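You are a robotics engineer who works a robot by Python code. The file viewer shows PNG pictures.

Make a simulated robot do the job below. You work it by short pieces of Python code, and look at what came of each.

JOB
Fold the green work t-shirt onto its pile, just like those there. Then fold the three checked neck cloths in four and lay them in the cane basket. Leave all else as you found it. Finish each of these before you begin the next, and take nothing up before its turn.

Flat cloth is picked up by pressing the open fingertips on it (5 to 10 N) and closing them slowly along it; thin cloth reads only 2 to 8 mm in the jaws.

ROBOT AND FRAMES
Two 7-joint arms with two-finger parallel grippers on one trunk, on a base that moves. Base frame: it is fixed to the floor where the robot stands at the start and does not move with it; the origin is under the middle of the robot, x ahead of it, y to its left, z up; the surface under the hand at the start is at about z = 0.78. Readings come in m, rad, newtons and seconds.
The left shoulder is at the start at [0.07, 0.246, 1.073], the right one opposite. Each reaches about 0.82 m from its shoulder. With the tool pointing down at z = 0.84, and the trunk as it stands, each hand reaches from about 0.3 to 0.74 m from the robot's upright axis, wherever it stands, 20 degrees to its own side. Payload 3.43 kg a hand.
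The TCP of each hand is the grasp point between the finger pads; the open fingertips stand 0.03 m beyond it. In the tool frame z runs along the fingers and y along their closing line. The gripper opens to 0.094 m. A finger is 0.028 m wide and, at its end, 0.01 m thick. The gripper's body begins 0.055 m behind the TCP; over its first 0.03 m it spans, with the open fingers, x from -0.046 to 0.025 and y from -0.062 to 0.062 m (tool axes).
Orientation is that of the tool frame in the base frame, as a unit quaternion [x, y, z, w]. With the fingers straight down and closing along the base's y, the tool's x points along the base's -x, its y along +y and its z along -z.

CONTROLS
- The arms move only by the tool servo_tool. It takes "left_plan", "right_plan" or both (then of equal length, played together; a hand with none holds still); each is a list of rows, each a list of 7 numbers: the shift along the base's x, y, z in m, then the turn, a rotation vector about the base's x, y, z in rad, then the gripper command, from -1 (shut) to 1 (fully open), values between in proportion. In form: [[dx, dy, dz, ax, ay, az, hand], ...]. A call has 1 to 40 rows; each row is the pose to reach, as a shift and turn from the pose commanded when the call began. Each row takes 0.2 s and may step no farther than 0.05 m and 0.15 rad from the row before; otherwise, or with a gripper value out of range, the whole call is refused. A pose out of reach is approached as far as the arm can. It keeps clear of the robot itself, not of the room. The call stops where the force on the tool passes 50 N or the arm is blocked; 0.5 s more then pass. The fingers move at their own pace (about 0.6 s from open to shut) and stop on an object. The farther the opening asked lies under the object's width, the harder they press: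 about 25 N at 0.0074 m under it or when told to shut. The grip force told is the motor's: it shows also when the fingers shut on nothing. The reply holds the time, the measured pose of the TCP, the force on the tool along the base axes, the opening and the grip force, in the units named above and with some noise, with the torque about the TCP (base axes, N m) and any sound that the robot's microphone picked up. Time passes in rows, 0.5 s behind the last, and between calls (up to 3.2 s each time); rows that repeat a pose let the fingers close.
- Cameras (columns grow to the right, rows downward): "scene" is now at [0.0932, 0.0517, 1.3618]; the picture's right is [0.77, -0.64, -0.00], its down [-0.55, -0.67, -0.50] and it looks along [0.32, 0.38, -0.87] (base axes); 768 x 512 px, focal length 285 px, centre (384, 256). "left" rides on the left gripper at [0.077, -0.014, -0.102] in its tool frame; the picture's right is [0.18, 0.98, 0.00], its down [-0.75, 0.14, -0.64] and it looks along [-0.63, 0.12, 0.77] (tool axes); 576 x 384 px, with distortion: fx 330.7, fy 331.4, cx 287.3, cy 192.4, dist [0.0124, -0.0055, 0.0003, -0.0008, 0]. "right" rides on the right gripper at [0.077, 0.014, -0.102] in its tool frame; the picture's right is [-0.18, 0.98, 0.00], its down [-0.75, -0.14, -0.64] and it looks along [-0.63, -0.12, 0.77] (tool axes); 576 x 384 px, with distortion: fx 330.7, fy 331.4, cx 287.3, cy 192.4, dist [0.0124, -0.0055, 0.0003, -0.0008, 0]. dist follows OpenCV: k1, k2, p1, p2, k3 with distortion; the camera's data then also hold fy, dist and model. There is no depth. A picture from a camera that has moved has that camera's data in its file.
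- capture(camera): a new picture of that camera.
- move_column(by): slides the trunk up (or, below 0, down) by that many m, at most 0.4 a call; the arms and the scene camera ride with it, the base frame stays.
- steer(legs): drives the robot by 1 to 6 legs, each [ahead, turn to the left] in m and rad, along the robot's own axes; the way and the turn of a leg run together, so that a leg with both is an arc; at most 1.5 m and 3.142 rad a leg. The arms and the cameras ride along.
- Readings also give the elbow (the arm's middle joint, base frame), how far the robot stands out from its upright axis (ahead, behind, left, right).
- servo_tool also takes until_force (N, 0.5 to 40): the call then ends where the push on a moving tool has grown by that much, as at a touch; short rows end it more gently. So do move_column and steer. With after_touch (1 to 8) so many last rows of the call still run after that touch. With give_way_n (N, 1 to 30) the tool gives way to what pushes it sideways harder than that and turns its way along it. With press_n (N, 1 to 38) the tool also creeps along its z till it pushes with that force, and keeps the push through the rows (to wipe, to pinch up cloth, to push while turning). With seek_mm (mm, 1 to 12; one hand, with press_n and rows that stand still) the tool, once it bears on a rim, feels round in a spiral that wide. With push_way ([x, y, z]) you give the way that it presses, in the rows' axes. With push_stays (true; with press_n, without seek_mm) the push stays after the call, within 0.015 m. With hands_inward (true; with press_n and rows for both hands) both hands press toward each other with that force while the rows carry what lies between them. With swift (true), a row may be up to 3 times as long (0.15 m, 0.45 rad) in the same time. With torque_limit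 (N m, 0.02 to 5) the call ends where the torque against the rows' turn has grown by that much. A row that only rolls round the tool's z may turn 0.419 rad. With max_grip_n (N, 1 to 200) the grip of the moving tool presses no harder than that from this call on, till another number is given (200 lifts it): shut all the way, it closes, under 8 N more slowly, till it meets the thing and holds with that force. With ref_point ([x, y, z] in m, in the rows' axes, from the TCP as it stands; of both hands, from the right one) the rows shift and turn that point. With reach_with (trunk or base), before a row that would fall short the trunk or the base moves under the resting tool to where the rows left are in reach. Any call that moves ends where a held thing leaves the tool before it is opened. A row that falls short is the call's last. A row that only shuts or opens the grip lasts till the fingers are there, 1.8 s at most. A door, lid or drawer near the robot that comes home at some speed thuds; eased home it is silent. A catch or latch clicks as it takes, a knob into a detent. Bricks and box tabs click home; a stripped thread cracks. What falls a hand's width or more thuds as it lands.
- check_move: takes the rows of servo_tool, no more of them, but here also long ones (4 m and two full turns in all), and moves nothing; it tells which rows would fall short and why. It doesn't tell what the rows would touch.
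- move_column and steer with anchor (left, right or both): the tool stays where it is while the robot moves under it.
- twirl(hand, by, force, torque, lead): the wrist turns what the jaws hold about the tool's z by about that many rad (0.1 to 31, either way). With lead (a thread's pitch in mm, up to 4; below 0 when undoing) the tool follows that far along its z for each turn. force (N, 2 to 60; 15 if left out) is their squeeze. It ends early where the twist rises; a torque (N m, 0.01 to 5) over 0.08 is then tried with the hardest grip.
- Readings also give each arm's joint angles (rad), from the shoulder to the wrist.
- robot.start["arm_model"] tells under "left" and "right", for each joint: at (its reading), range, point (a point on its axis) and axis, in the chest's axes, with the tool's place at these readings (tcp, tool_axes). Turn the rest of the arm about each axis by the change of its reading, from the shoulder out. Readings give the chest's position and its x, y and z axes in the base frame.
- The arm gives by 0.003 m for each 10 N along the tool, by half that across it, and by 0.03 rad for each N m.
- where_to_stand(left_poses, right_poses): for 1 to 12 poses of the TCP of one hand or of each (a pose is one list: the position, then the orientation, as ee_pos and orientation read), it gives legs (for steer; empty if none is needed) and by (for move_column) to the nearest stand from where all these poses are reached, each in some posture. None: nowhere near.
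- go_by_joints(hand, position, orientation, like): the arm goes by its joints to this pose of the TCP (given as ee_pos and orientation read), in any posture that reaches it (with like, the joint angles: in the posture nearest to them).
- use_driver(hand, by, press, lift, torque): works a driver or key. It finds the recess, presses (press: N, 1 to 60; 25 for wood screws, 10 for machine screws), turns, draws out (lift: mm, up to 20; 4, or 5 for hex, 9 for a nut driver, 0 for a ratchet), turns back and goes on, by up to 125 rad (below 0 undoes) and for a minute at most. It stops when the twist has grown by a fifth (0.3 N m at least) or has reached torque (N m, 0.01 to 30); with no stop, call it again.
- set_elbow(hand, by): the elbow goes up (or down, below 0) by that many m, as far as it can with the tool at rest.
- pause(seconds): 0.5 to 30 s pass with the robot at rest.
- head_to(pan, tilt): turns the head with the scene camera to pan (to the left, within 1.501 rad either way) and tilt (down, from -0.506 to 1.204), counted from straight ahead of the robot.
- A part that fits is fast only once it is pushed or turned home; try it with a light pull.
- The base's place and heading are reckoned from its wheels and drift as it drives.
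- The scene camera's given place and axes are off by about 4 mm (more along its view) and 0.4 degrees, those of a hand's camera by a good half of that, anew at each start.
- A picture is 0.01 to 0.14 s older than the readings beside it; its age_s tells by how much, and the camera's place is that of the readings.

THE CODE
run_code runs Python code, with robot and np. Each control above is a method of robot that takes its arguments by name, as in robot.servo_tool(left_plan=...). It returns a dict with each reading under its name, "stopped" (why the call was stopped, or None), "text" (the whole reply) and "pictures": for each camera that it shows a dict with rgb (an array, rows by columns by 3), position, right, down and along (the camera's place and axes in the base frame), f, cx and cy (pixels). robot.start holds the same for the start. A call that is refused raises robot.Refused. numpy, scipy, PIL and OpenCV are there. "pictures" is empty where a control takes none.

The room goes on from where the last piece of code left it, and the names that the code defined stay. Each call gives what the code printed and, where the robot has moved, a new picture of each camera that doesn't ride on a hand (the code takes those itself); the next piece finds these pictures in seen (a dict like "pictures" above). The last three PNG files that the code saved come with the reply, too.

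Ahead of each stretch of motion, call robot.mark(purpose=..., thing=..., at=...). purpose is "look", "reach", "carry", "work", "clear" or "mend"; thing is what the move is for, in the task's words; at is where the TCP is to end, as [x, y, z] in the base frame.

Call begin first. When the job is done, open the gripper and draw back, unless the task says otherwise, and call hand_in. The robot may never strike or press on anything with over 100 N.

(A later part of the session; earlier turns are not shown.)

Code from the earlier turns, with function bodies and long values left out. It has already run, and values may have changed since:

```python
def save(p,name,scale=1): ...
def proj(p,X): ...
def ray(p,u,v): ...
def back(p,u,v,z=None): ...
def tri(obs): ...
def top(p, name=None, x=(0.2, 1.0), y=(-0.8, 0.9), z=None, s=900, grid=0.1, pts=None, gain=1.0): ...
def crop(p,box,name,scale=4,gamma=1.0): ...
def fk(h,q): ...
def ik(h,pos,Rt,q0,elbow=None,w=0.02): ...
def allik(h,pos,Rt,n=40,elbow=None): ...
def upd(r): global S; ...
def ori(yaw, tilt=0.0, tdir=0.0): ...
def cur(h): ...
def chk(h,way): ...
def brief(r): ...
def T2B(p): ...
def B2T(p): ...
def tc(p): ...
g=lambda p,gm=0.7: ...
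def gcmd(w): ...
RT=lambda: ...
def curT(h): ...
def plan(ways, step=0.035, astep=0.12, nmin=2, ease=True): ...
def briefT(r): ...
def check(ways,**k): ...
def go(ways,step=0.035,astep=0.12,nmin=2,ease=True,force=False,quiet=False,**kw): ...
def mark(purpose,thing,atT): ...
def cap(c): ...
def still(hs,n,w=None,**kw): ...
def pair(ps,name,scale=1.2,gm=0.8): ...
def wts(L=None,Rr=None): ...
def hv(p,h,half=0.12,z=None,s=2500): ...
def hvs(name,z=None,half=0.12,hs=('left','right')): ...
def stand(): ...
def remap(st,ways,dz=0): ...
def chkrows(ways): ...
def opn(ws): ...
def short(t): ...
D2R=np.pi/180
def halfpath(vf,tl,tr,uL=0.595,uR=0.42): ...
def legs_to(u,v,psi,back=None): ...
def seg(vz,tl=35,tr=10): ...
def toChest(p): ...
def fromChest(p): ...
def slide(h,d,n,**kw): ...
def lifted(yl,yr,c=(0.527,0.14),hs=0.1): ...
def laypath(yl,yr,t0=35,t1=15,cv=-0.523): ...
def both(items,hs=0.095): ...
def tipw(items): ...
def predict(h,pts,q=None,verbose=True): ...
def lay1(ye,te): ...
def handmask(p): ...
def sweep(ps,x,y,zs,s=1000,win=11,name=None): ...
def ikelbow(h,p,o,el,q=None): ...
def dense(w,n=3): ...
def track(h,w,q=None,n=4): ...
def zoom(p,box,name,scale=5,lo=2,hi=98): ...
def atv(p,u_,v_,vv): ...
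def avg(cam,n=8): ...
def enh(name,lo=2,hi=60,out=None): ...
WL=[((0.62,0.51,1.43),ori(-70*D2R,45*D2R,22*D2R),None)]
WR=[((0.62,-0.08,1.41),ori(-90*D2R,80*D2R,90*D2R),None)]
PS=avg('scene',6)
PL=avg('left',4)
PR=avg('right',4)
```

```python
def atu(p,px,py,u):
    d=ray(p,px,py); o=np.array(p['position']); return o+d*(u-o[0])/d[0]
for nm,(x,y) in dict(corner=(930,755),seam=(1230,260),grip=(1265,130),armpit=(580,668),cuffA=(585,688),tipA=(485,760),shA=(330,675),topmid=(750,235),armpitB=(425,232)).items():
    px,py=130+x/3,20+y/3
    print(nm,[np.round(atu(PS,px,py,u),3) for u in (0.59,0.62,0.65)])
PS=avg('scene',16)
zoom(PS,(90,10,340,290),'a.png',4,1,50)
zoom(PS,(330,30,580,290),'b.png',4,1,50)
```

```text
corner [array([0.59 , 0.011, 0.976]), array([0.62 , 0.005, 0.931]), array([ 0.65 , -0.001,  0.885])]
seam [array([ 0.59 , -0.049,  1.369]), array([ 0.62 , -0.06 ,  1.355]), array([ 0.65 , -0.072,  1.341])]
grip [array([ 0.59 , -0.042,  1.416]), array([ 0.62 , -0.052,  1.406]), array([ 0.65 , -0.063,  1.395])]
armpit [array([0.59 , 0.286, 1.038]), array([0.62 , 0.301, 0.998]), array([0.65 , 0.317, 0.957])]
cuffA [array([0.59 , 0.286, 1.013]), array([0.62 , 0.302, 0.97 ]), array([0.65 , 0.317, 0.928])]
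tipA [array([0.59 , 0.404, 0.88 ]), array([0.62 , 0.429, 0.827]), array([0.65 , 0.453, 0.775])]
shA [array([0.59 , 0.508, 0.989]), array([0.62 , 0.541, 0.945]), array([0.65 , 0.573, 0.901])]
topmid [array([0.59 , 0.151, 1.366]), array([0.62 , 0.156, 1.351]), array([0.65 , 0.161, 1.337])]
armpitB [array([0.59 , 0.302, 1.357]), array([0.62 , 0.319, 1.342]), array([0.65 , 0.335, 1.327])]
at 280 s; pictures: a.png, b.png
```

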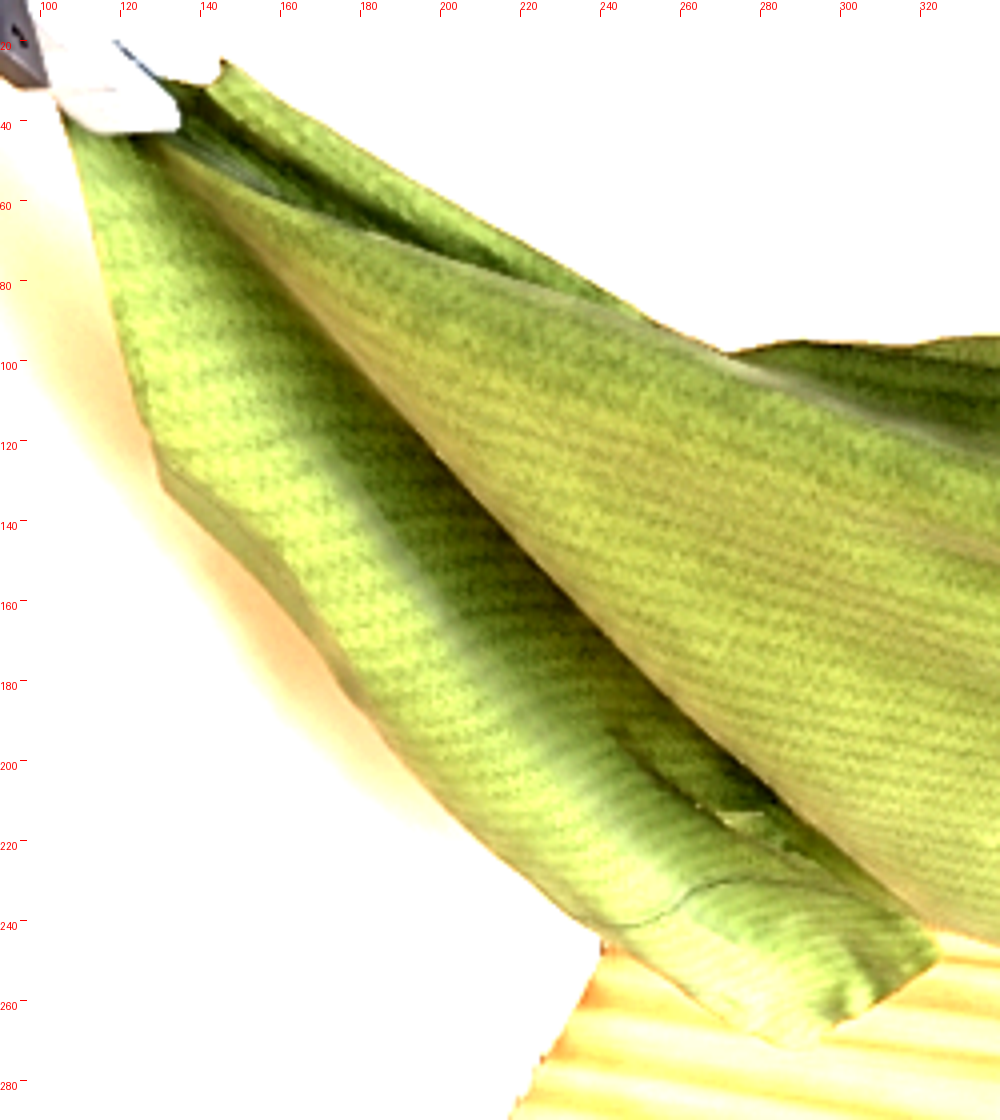

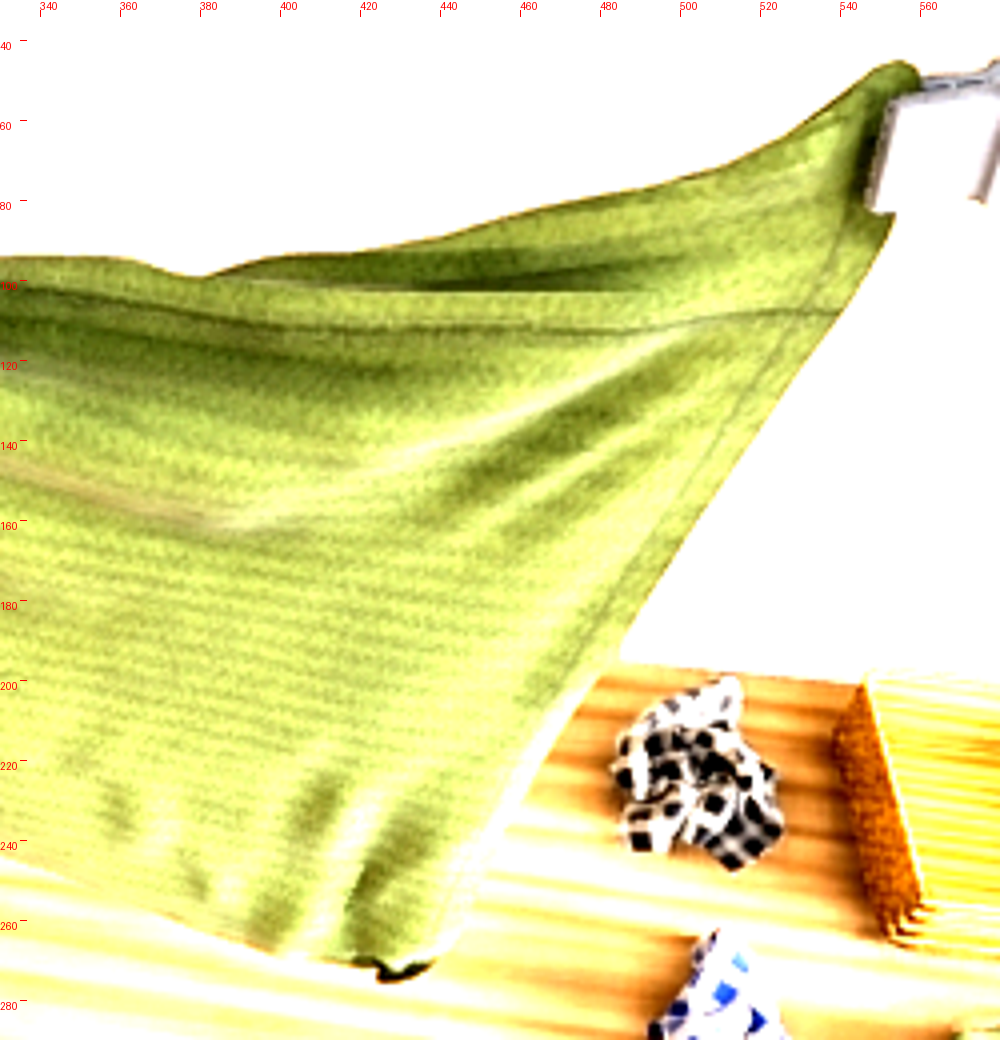

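```python
for px in [(453,384),(470,372),(490,366),(510,360),(470,400),(490,418),(505,428)]:
    print(px,np.round(back(PS,px[0],px[1],0.785),3))
st=(-0.02,0.083,-0.008)
def rel(W,du): return [((p[0]+du,p[1],p[2]),o,w) for p,o,w in W]
oRr=ori(-90*D2R,80*D2R,90*D2R)
CL=[((0.40,0.53,1.42),ori(-70*D2R,48*D2R,22*D2R),None),
    ((0.275,0.53,1.36),ori(-70*D2R,42*D2R,22*D2R),None),
    ((0.275,0.54,1.20),ori(-70*D2R,25*D2R,30*D2R),None),
    ((0.42,0.56,1.07),ori(-65*D2R,25*D2R,45*D2R),None),
    ((0.60,0.565,0.98),ori(-55*D2R,35*D2R,45*D2R),None)]
CR=[((0.42,-0.115,1.405),oRr,None),((0.29,-0.115,1.34),oRr,None),((0.29,-0.11,1.18),oRr,None),((0.43,-0.09,1.05),ori(-90*D2R,72*D2R,90*D2R),None),((0.61,-0.08,0.96),ori(-100*D2R,62*D2R,80*D2R),None)]
du=stand()[0]-st[0]
track('left',[curT('left')]+[(np.array(a),b) for a,b,c in rel(CL,du)])
track('right',[curT('right')]+[(np.array(a),b) for a,b,c in rel(CR,du)])
t=check({'left':rel(CL,du),'right':rel(CR,du)}); print(t if isinstance(t,str) else t)
```

```text
(453, 384) [ 0.387 -0.057  0.785]
(470, 372) [ 0.422 -0.1    0.785]
(490, 366) [ 0.444 -0.151  0.785]
(510, 360) [ 0.467 -0.204  0.785]
(470, 400) [ 0.357 -0.098  0.785]
(490, 418) [ 0.325 -0.143  0.785]
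(505, 428) [ 0.309 -0.175  0.785]
[0.51 0.53 1.42] [ 2.95 -0.38 -1.07  1.79  1.3  -1.32 -2.08] 0.033 el [0.23 0.24 1.53]
[0.38 0.53 1.36] [ 2.95 -0.38 -1.39  2.08  1.43 -1.6  -2.4 ] 0.051 el [0.22 0.25 1.53]
[0.38 0.54 1.2 ] [ 2.95 -0.38 -1.06  2.43  1.12 -0.91 -2.58] 0.016 el [0.23 0.24 1.53]
[0.53 0.56 1.07] [ 2.5  -0.19 -0.68  2.12  1.34 -0.43 -2.54] 0.0 el [0.35 0.29 1.47]
[0.71 0.56 0.98] [ 1.89 -0.19 -0.74  1.42  1.33 -0.36 -1.94] 0.0 el [0.44 0.29 1.33]
[ 0.53 -0.12  1.4 ] [ 1.58  1.26  2.08  1.8   2.42  1.4  -1.32] 0.0 el [ 0.27 -0.43  1.27]
[ 0.4  -0.12  1.34] [ 1.53  1.79  2.02  2.34  2.72  1.27 -1.5 ] 0.0 el [ 0.12 -0.45  1.27]
[ 0.4  -0.11  1.18] [ 1.32  1.85  1.64  2.42  2.64  1.15 -1.97] 0.0 el [ 0.1  -0.45  1.27]
[ 0.54 -0.09  1.05] [ 1.23  1.26  1.54  1.86  2.49  1.05 -2.  ] 0.0 el [ 0.26 -0.43  1.22]
[ 0.72 -0.08  0.96] [ 1.24  0.66  1.5   0.99  2.42  1.12 -2.  ] 0.0 el [ 0.39 -0.32  1.17]
26 rows: left hand would fall short: row 1, 2, 3, 4, 5, 6, 7, 8, 9, 10, 11, 12, 13, 14, 15, 16, 17, 18, 19, 20 (row 1: the arm would meet the robot's body; short by 0.003 m and 0.0 rad; another posture of the arm reaches the last pose; with reach_with the robot looks for a place from which the rows are in reach)
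at 280 s; pictures: scene
```

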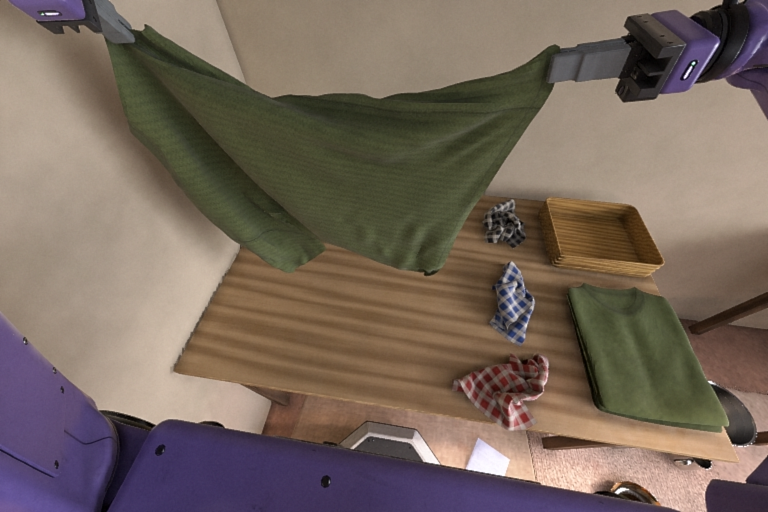

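```python
def fs(t):
    import re
    if 'every row' in t: return 'OK'
    m=re.search(r'(\d+) rows: (\w+) hand would fall short: row (\d+)',t); m2=re.search(r'\(row \d+: ([^;]*);',t)
    return '%s from %s/%s: %s'%(m.group(2),m.group(3),m.group(1),m2.group(1) if m2 else '') if m else t[:100]
for z in (1.38,1.33,1.28):
  for tl,az,yw in [(45,0,-90),(35,0,-90),(55,0,-90),(45,-20,-110),(30,-20,-110),(45,22,-70),(25,22,-70),(15,0,-90)]:
    W=[((0.60,0.52,z+0.01),ori((yw-70)/2*D2R,(45+tl)/2*D2R,(az+22)/2*D2R),None),((0.39,0.53,z),ori(yw*D2R,tl*D2R,az*D2R),None)]
    print(z,tl,az,yw,fs(check({'left':W})))
```

```text
1.38 45 0 -90 left from 4/10: the arm would meet the robot's body
1.38 35 0 -90 left from 5/10: the arm would meet the robot's body
1.38 55 0 -90 left from 3/10: the arm would meet the robot's body
1.38 45 -20 -110 left from 8/11: the arm would meet the robot's body
1.38 30 -20 -110 left from 10/12: the arm would meet the robot's body
1.38 45 22 -70 left from 2/10: the arm would meet the robot's body
1.38 25 22 -70 left from 5/10: the arm would meet the robot's body
1.38 15 0 -90 left from 9/11: the arm would meet the robot's body
1.33 45 0 -90 left from 6/11: the arm would meet the robot's body
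1.33 35 0 -90 left from 7/11: the arm would meet the robot's body
1.33 55 0 -90 left from 5/11: the arm would meet the robot's body
1.33 45 -20 -110 left from 9/11: the arm would meet the robot's body
1.33 30 -20 -110 left from 10/12: the arm would meet the robot's body
1.33 45 22 -70 left from 4/11: the arm would meet the robot's body
1.33 25 22 -70 left from 7/11: the arm would meet the robot's body
1.33 15 0 -90 left from 9/11: the arm would meet the robot's body
1.28 45 0 -90 left from 9/13: the arm would meet the robot's body
1.28 35 0 -90 left from 9/13: the arm would meet the robot's body
1.28 55 0 -90 left from 9/13: the arm would meet the robot's body
1.28 45 -20 -110 left from 11/13: the arm would meet the robot's body
1.28 30 -20 -110 left from 12/13: the arm would meet the robot's body
1.28 45 22 -70 left from 7/13: the arm would meet the robot's body
1.28 25 22 -70 left from 9/13: the arm would meet the robot's body
1.28 15 0 -90 left from 11/13: the arm would meet the robot's body
at 280 s; pictures: scene
```

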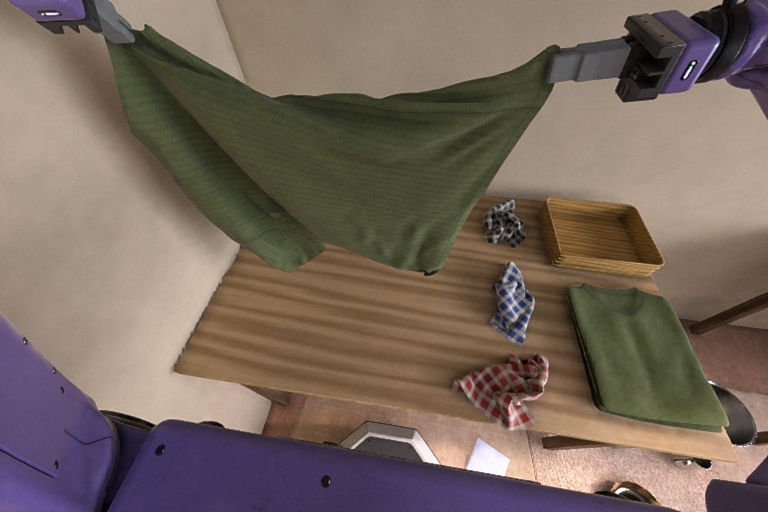

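```python
def vext(pos,o):
    M=o.as_matrix(); pts=[]
    for x in(-0.046,0.03):
        for y in(-0.065,0.065):
            for z in(-0.055,-0.13): pts.append((x,y,z))
    for dx in(-0.022,0.022):
        for dy in(-0.022,0.022):
            for dz in(-0.025,0.015): pts.append((0.077+dx,-0.014+dy,-0.102+dz))
    m=max((np.array(pos)+M@np.array(p))[1] for p in pts)
    w=max((np.array(pos)+M@np.array((0,0,z)))[1]+0.05 for z in(-0.15,-0.28))
    return round(max(m,w),3)
print('now',vext(*curT('left')), 0.082+0.50)
for z in (1.38,1.34):
  for tl,az,yw in [(15,0,-60),(8,0,-60),(0,0,-60),(15,-45,-60),(15,0,-30),(5,0,-30),(15,0,-130),(5,0,-130),(15,0,0),(5,0,0)]:
    o=ori(yw*D2R,tl*D2R,az*D2R)
    W=[((0.57,0.52,z+0.02),ori((yw-70)/2*D2R,(45+tl*2)/3*D2R,(az+11)/2*D2R),None),((0.37,0.53,z),o,None)]
    print(z,tl,az,yw,vext((0.37,0.53,z),o),fs(check({'left':W})))
```

```text
now 0.582 0.582
1.38 15 0 -60 0.62 left from 9/12: the arm would meet the robot's body
1.38 8 0 -60 0.62 left from 10/12: the arm would meet the robot's body
1.38 0 0 -60 0.62 left from 11/13: the arm would meet the robot's body
1.38 15 -45 -60 0.641 left from 13/13: the arm would meet the robot's body
1.38 15 0 -30 0.601 left from 10/13: the arm would meet the robot's body
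1.38 5 0 -30 0.601 left from 11/13: the arm would meet the robot's body
1.38 15 0 -130 0.629 left from 10/13: the arm would meet the robot's body
1.38 5 0 -130 0.629 left from 12/14: the arm would meet the robot's body
1.38 15 0 0 0.595 left from 12/15: the arm would meet the robot's body
1.38 5 0 0 0.595 left from 13/15: the arm would meet the robot's body
1.34 15 0 -60 0.62 left from 8/12: the arm would meet the robot's body
1.34 8 0 -60 0.62 left from 9/12: the arm would meet the robot's body
1.34 0 0 -60 0.62 left from 11/13: the arm would meet the robot's body
1.34 15 -45 -60 0.641 left from 13/13: the arm would meet the robot's body
1.34 15 0 -30 0.601 left from 10/13: the arm would meet the robot's body
1.34 5 0 -30 0.601 left from 11/13: the arm would meet the robot's body
1.34 15 0 -130 0.629 left from 10/13: the arm would meet the robot's body
1.34 5 0 -130 0.629 left from 12/14: the arm would meet the robot's body
1.34 15 0 0 0.595 left from 12/15: the arm would meet the robot's body
1.34 5 0 0 0.595 left from 13/15: the arm would meet the robot's body
at 280 s; pictures: scene
```

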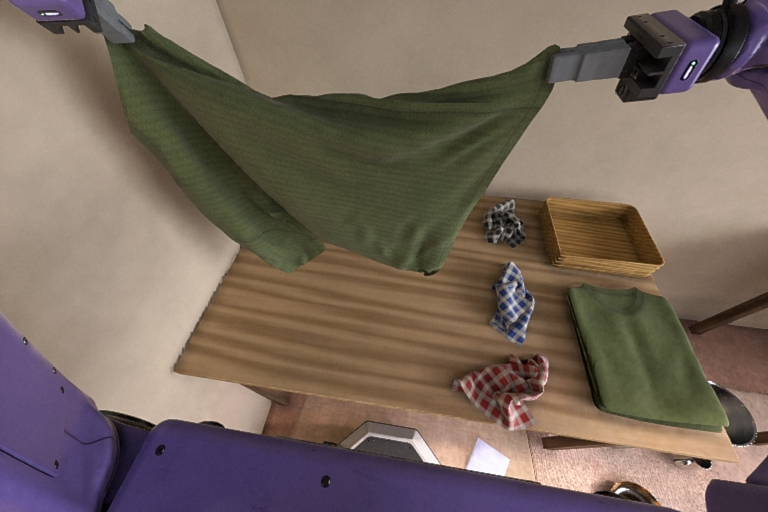

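```python
for z in (1.41,1.38):
  for uu in (0.42,0.39,0.37):
    for tl,az,yw in [(5,0,0),(0,0,0),(8,180,0),(8,-90,0)]:
        o=ori(yw*D2R,tl*D2R,az*D2R)
        W=[((0.58,0.545,z+0.01),ori(-30*D2R,15*D2R,10*D2R),None),((uu,0.555,z),o,None)]
        print(z,uu,tl,az,yw,vext((uu,0.555,z),o),fs(check({'left':W})))
```

```text
1.41 0.42 5 0 0 0.62 OK
1.41 0.42 0 0 0 0.62 OK
1.41 0.42 8 180 0 0.62 OK
1.41 0.42 8 -90 0 0.644 OK
1.41 0.39 5 0 0 0.62 OK
1.41 0.39 0 0 0 0.62 OK
1.41 0.39 8 180 0 0.62 OK
1.41 0.39 8 -90 0 0.644 OK
1.41 0.37 5 0 0 0.62 OK
1.41 0.37 0 0 0 0.62 OK
1.41 0.37 8 180 0 0.62 OK
1.41 0.37 8 -90 0 0.644 OK
1.38 0.42 5 0 0 0.62 OK
1.38 0.42 0 0 0 0.62 OK
1.38 0.42 8 180 0 0.62 OK
1.38 0.42 8 -90 0 0.644 OK
1.38 0.39 5 0 0 0.62 OK
1.38 0.39 0 0 0 0.62 OK
1.38 0.39 8 180 0 0.62 OK
1.38 0.39 8 -90 0 0.644 OK
1.38 0.37 5 0 0 0.62 left from 16/16: the arm would meet the robot's body
1.38 0.37 0 0 0 0.62 OK
1.38 0.37 8 180 0 0.62 OK
1.38 0.37 8 -90 0 0.644 OK
at 280 s; pictures: scene
```

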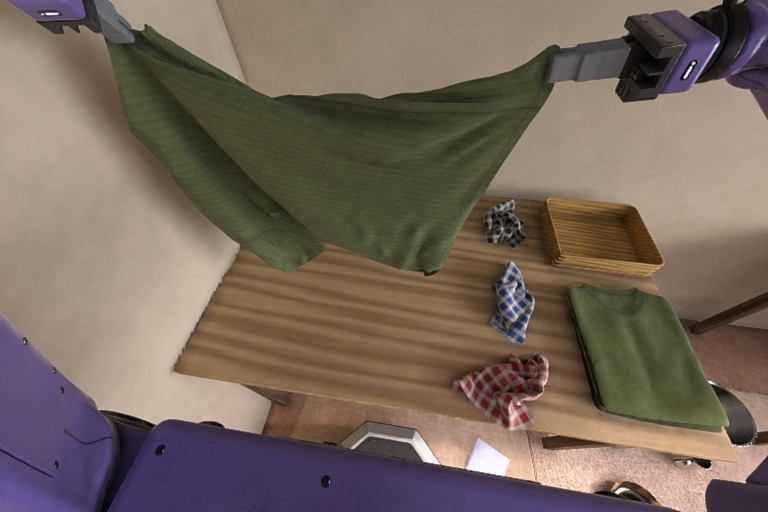

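```python
o0=ori(0)
CL1=[((0.46,0.545,1.425),ori(-30*D2R,15*D2R,10*D2R),None),((0.27,0.555,1.415),o0,None)]
CR1=[((0.47,-0.105,1.40),oRr,None),((0.275,-0.105,1.39),oRr,None)]
CL2=[((0.27,0.557,1.29),ori(0,3*D2R,180*D2R),None),((0.33,0.56,1.18),o0,None),((0.45,0.565,1.07),ori(0,12*D2R,30*D2R),None),((0.60,0.565,0.985),ori(0,30*D2R,35*D2R),None)]
CR2=[((0.275,-0.103,1.265),oRr,None),((0.335,-0.10,1.155),ori(-90*D2R,76*D2R,90*D2R),None),((0.455,-0.088,1.045),ori(-92*D2R,70*D2R,88*D2R),None),((0.61,-0.08,0.965),ori(-100*D2R,60*D2R,80*D2R),None)]
for p,o,w in CL1+CL2: print(vext(p,o),end=' ')
print()
track('left',[curT('left')]+[(np.array(a),b) for a,b,c in rel(CL1+CL2,du)])
track('right',[curT('right')]+[(np.array(a),b) for a,b,c in rel(CR1+CR2,du)])
t=check({'left':rel(CL1+CL2,du),'right':rel(CR1+CR2,du)}); print(t)
```

```text
0.614 0.62 0.622 0.625 0.624 0.613 
[0.57 0.55 1.42] [ 2.82 -0.08 -0.82  1.23  1.   -1.83 -0.67] 0.0 el [0.27 0.33 1.53]
[0.38 0.56 1.42] [ 2.95 -0.31 -1.16  1.64  1.02 -2.1  -0.4 ] 0.0 el [0.23 0.26 1.53]
[0.38 0.56 1.29] [ 2.82 -0.36 -1.14  1.98  0.9  -1.67 -0.7 ] 0.0 el [0.26 0.25 1.52]
[0.44 0.56 1.18] [ 2.63 -0.26 -0.99  2.04  1.   -1.3  -0.85] 0.0 el [0.31 0.28 1.5 ]
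[0.56 0.56 1.07] [ 2.35 -0.13 -0.78  1.85  1.19 -0.86 -0.99] 0.0 el [0.38 0.31 1.45]
[0.71 0.56 0.98] [ 1.96 -0.09 -0.67  1.4   1.33 -0.46 -1.02] 0.0 el [0.44 0.32 1.35]
[ 0.58 -0.1   1.4 ] [ 1.59  1.1   2.05  1.62  2.34  1.44 -1.37] 0.0 el [ 0.31 -0.41  1.27]
[ 0.38 -0.1   1.39] [ 1.62  1.73  2.12  2.31  2.73  1.26 -1.3 ] 0.0 el [ 0.13 -0.45  1.27]
[ 0.38 -0.1   1.26] [ 1.48  1.9   1.82  2.48  2.7   1.2  -1.7 ] 0.0 el [ 0.09 -0.45  1.27]
[ 0.44 -0.1   1.16] [ 1.31  1.65  1.64  2.29  2.55  1.08 -1.88] 0.0 el [ 0.16 -0.46  1.26]
[ 0.56 -0.09  1.04] [ 1.23  1.2   1.56  1.79  2.45  1.03 -1.94] 0.0 el [ 0.28 -0.43  1.21]
[ 0.72 -0.08  0.96] [ 1.25  0.68  1.5   1.02  2.36  1.1  -1.95] 0.0 el [ 0.39 -0.32  1.18]
32 rows: every row is in reach
at 280 s; pictures: scene
```

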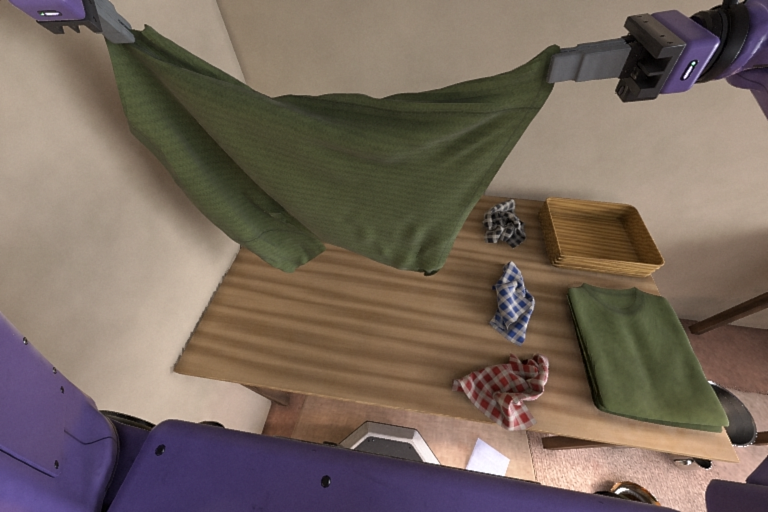

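```python
mark('mend','green t-shirt',(0.46,0.545,1.425))
r=robot.steer(legs=[[-0.108,0.0]]); upd(r); briefT(r)
r=go({'left':CL1[:1],'right':CR1[:1]})
PS=avg('scene',6); PL=avg('left',4); PR=avg('right',4)
crop(PS,(60,0,660,400),'a.png',2.5,0.7)
pair([PL,PR],'b.png',1.6,0.75)
```

```text
t 282.3 stopped None
  left [0.511, 0.5123, 1.4299] yaw -69 z [0.65, 0.27, -0.71] F [2.0, -3.1, -1.4] w 0.0026 gf 12.7 q [2.96, -0.31, -0.72, 1.62, 0.9, -0.99, -1.75] el [0.12, 0.26, 1.52]
  right [0.5119, -0.078, 1.4101] yaw -88 z [-0.0, 0.98, -0.18] F [-1.6, 1.1, 0.2] w 0.0019 gf 10.3 q [1.64, 0.92, 2.01, 1.43, 2.28, 1.46, -1.38] el [0.24, -0.38, 1.28]
  base [-0.023, 0.08] -0.007 chestz 1.2581 out [0.58, 0.27, 0.5, 0.53]
t 284.9 stopped None
  left [0.4604, 0.5452, 1.4247] yaw -31 z [0.26, 0.04, -0.97] F [0.8, -2.4, -0.9] w 0.0026 gf 12.2 q [2.83, -0.07, -0.8, 1.23, 0.98, -1.82, -0.67] el [0.16, 0.33, 1.52]
  right [0.47, -0.1046, 1.3999] yaw -91 z [-0.0, 0.98, -0.18] F [-1.8, 2.1, 0.3] w 0.0019 gf 10.9 q [1.59, 1.1, 2.04, 1.62, 2.34, 1.44, -1.37] el [0.2, -0.41, 1.27]
  base [-0.023, 0.08] -0.007 chestz 1.2581 out [0.54, 0.27, 0.52, 0.56]
  > left joints allow a turn about the tool's z of: [2.443, -3.665]
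  > right joints allow a turn about the tool's z of: [4.538, -1.745]
at 285 s; pictures: scene, a.png, b.png
```

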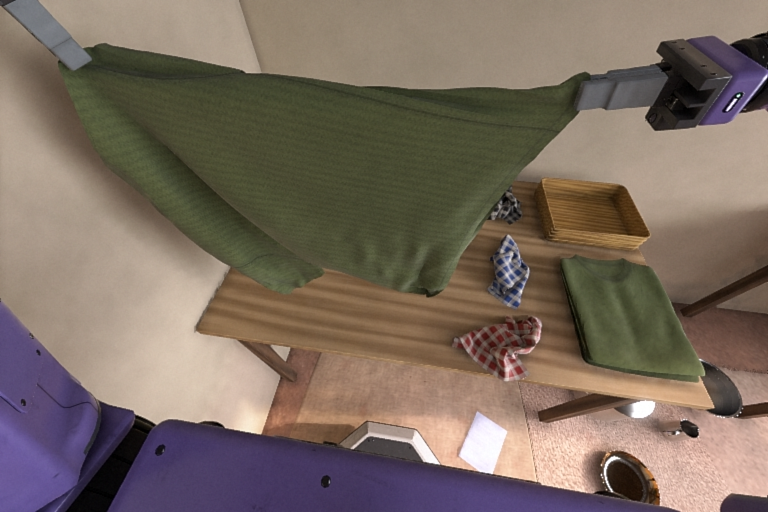

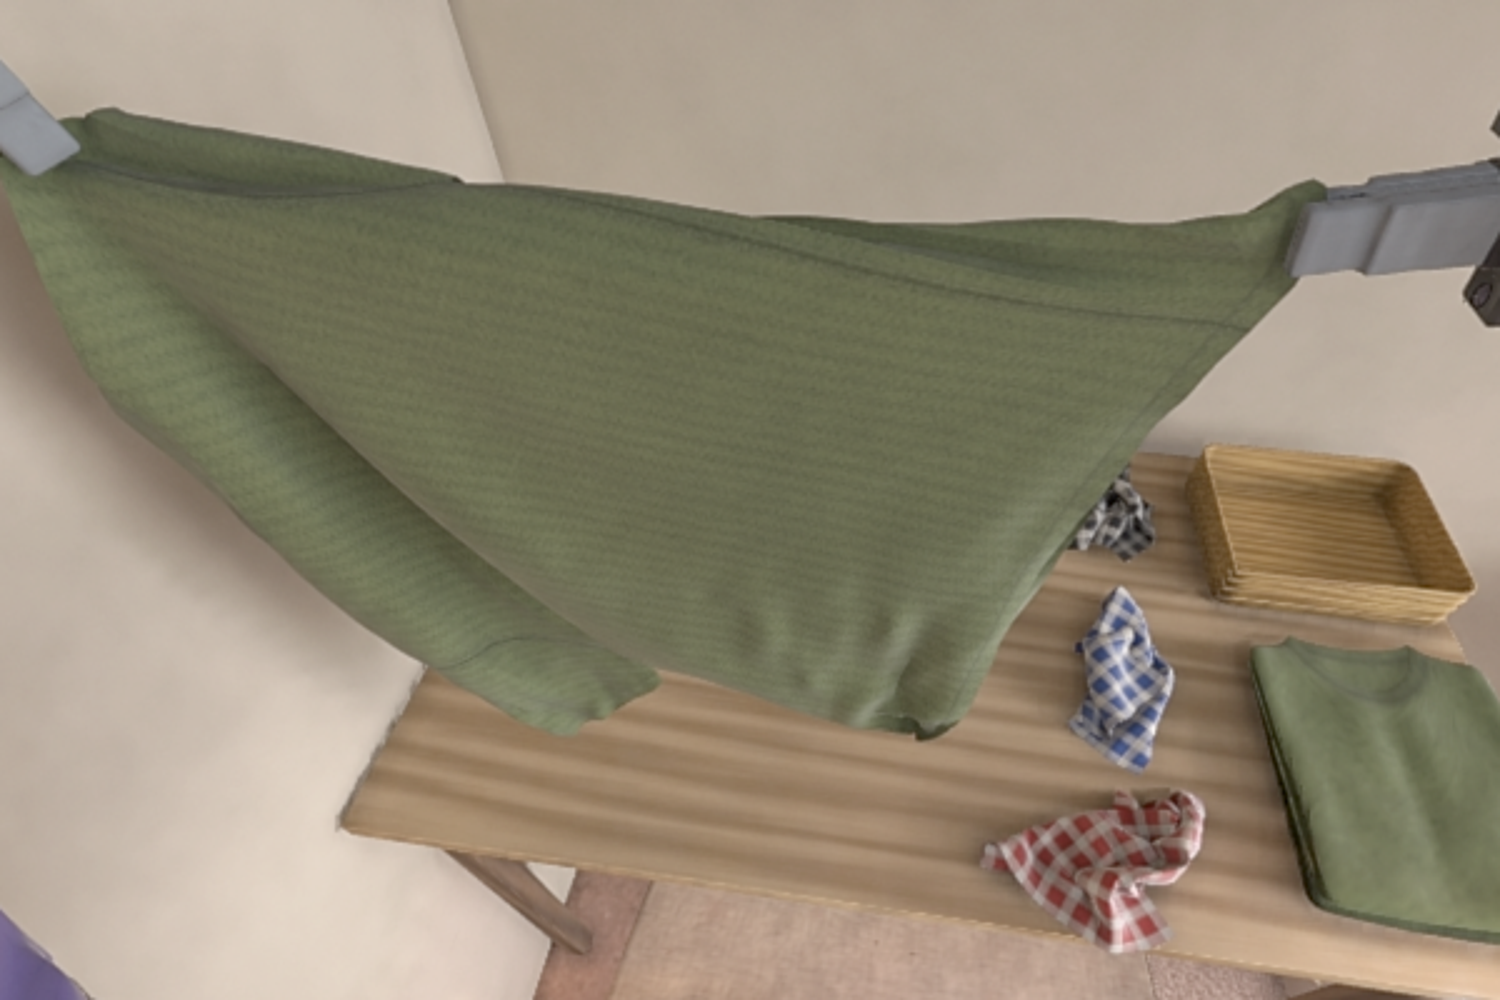

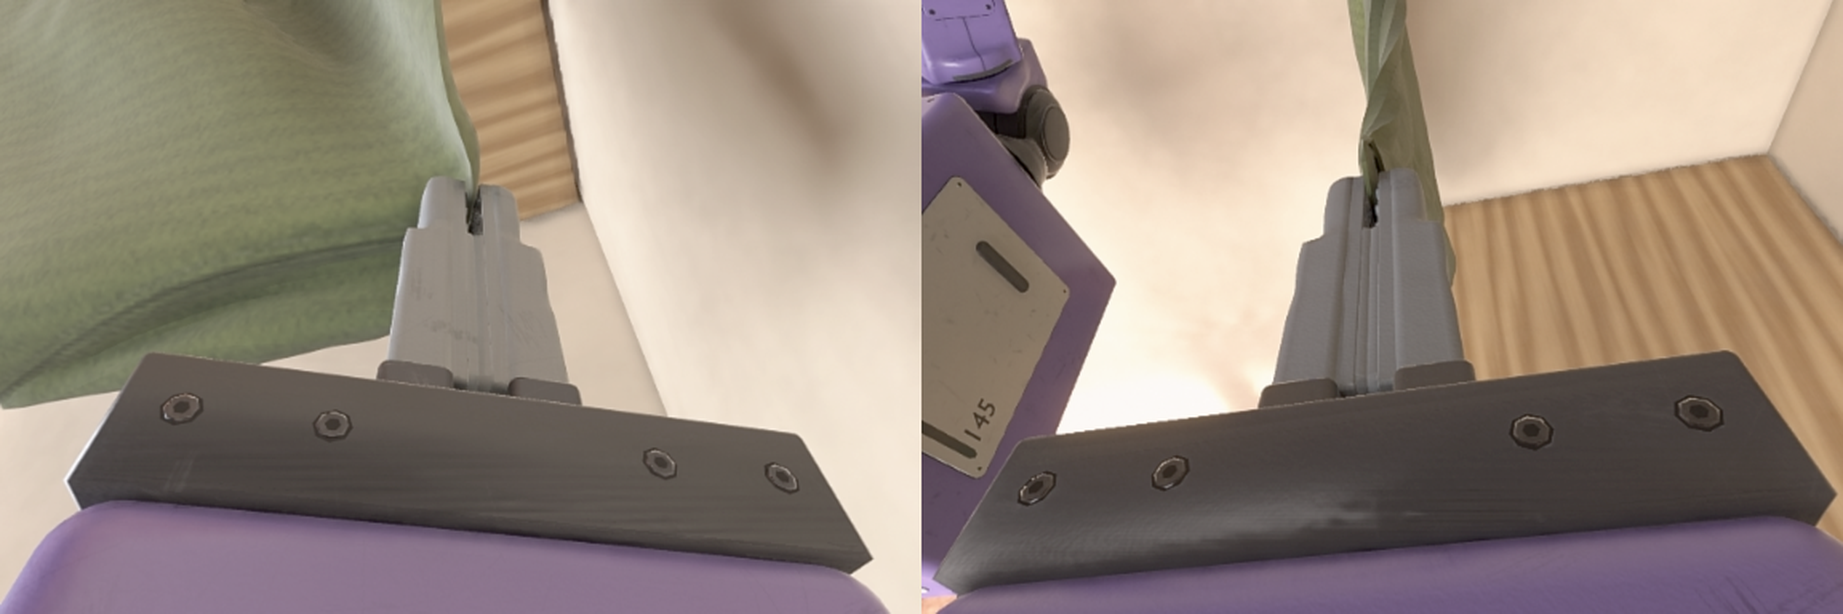

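```python
mark('mend','green t-shirt',(0.60,0.565,0.985))
r=go({'left':CL1[1:]+CL2[:1],'right':CR1[1:]+CR2[:1]},step=0.03)
PSa=avg('scene',3)
r=go({'left':CL2[1:],'right':CR2[1:]},step=0.03)
PS=avg('scene',6); PL=avg('left',4); PR=avg('right',4)
pair([PSa,PS],'a.png',1.2,0.75)
pair([PL,PR],'b.png',1.6,0.75)
```

```text
t 288.8 stopped None
  left [0.2694, 0.5565, 1.2904] yaw -0 z [-0.06, -0.0, -1.0] F [0.6, -1.1, -0.5] w 0.0026 gf 13.3 q [2.88, -0.33, -1.08, 1.98, 0.84, -1.64, -0.65] el [0.14, 0.26, 1.52]
  right [0.2744, -0.1031, 1.2648] yaw -90 z [0.0, 0.99, -0.17] F [-2.0, 2.4, 0.0] w 0.0019 gf 9.9 q [1.51, 1.9, 1.78, 2.48, 2.7, 1.2, -1.71] el [-0.02, -0.45, 1.26]
  base [-0.023, 0.08] -0.007 chestz 1.2583 out [0.36, 0.27, 0.54, 0.6]
  > left joints allow a turn about the tool's z of: [2.269, 0.0]
  > right joints allow a turn about the tool's z of: [4.712, -1.396]
t 293.1 stopped None
  left [0.5995, 0.5648, 0.9846] yaw -4 z [0.41, 0.29, -0.87] F [1.5, -3.3, -1.7] w 0.003 gf 12.9 q [2.0, -0.02, -0.58, 1.4, 1.15, -0.39, -0.96] el [0.32, 0.34, 1.35]
  right [0.6096, -0.0793, 0.9657] yaw -100 z [0.15, 0.85, -0.5] F [-1.6, 2.9, 0.3] w 0.0022 gf 9.8 q [1.25, 0.67, 1.5, 1.01, 2.37, 1.11, -1.96] el [0.28, -0.32, 1.17]
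  base [-0.023, 0.08] -0.007 chestz 1.2585 out [0.67, 0.27, 0.52, 0.47]
  > left joints allow a turn about the tool's z of: [3.665, -4.014]
  > right joints allow a turn about the tool's z of: [5.061, -1.047]
at 293 s; pictures: scene, a.png, b.png
```

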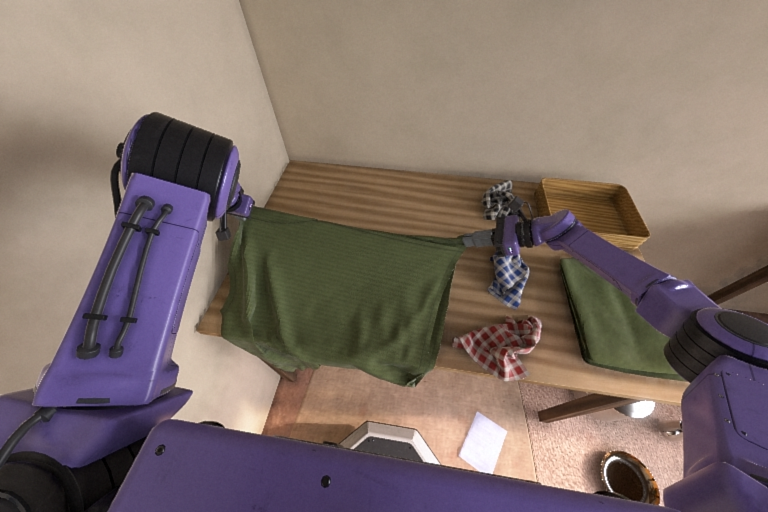

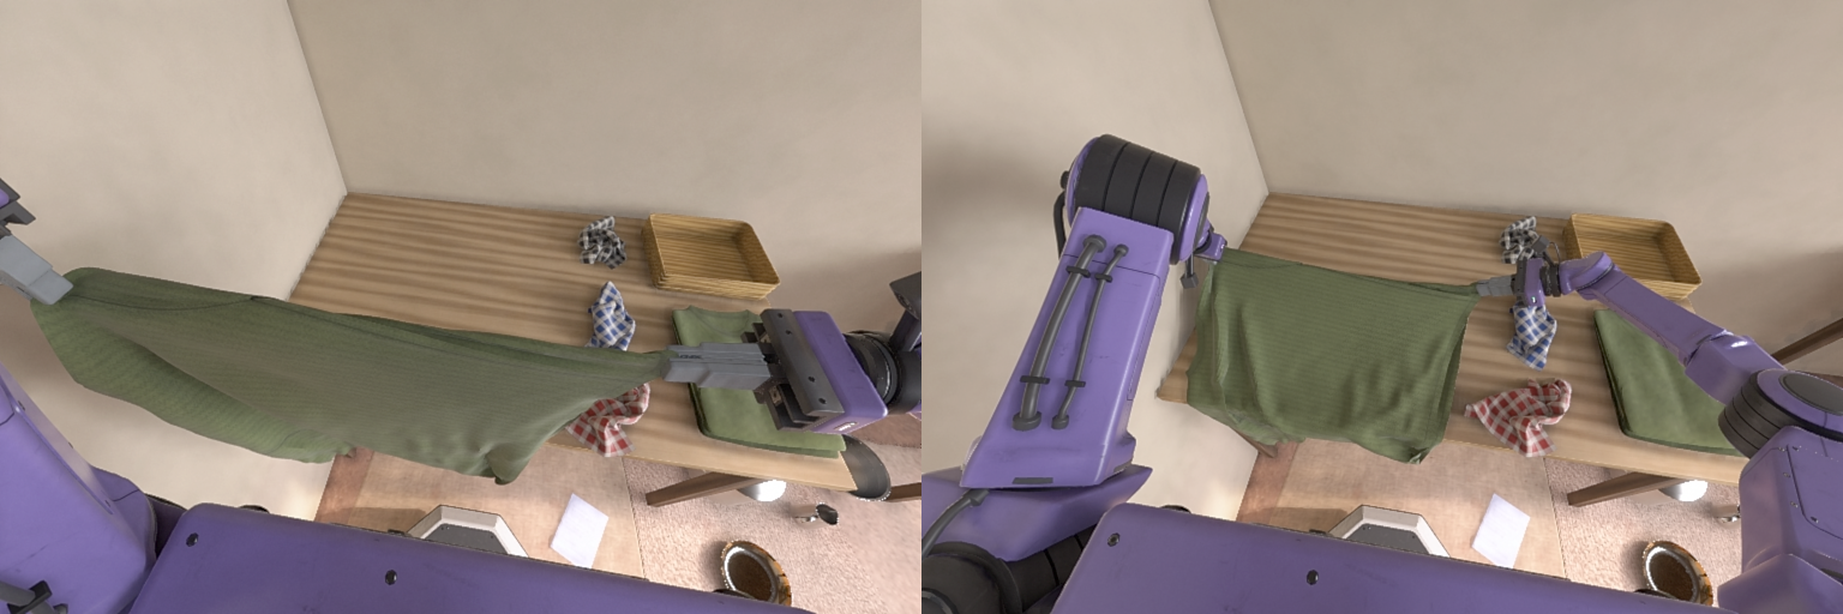

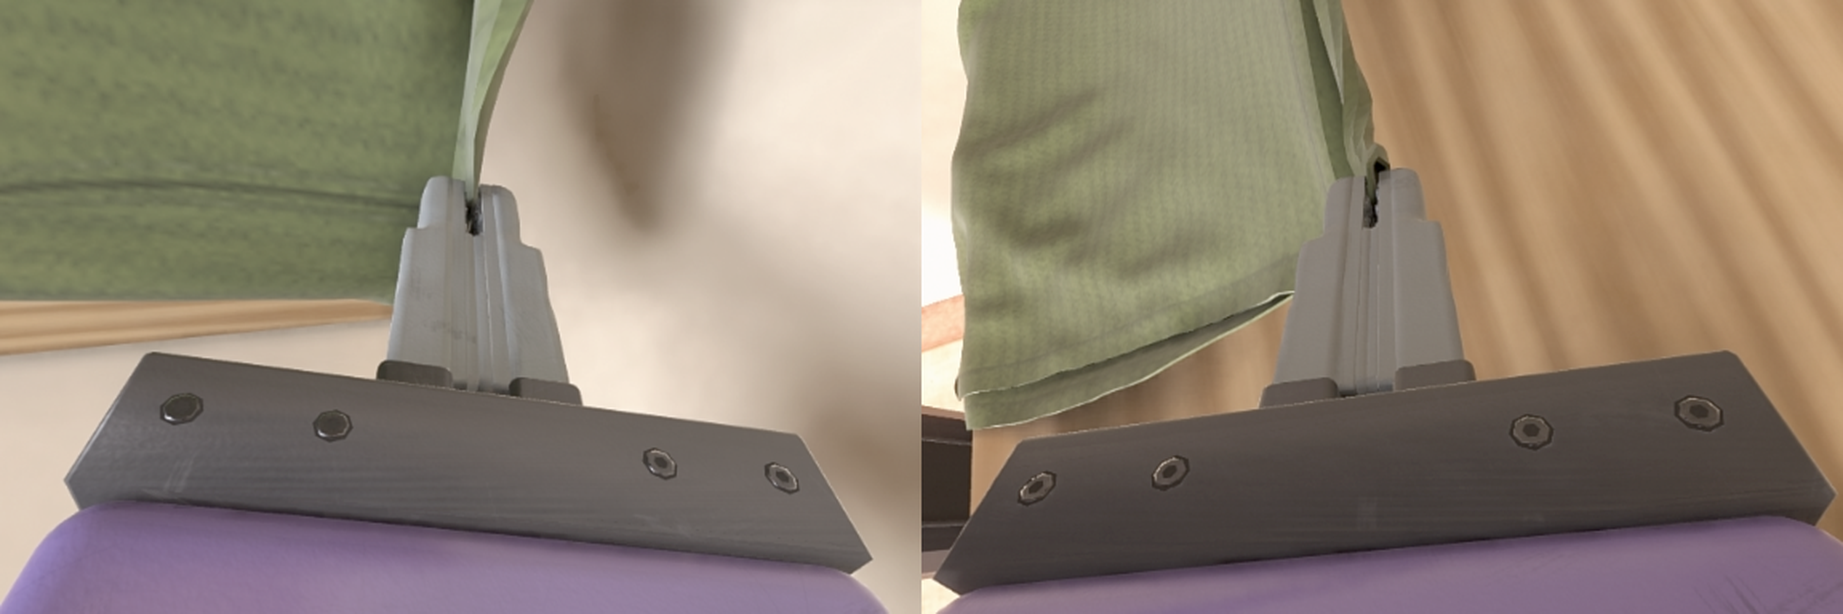

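```python
mark('mend','green t-shirt',(0.835,0.565,0.985))
r=robot.steer(legs=[[0.235,0.0]]); upd(r); briefT(r)
PS=avg('scene',6); PL=avg('left',4); PR=avg('right',4)
top(PS,'a.png',x=(0.25,1.1),y=(-0.3,0.7),z=0.783,s=1100,grid=0.1)
pair([PL,PR],'b.png',1.6,0.75)
```

```text
t 296.0 stopped None
  left [0.8268, 0.564, 0.9851] yaw -4 z [0.41, 0.29, -0.87] F [2.0, -2.6, -1.3] w 0.003 gf 13.4 q [2.0, -0.02, -0.58, 1.4, 1.15, -0.39, -0.96] el [0.55, 0.33, 1.35]
  right [0.8385, -0.0801, 0.966] yaw -99 z [0.15, 0.85, -0.5] F [-1.3, 2.5, 0.3] w 0.0019 gf 10.0 q [1.25, 0.67, 1.5, 1.01, 2.37, 1.11, -1.96] el [0.51, -0.32, 1.17]
  base [0.212, 0.08] -0.004 chestz 1.2585 out [0.67, 0.27, 0.52, 0.47]
at 296 s; pictures: scene, a.png, b.png
```

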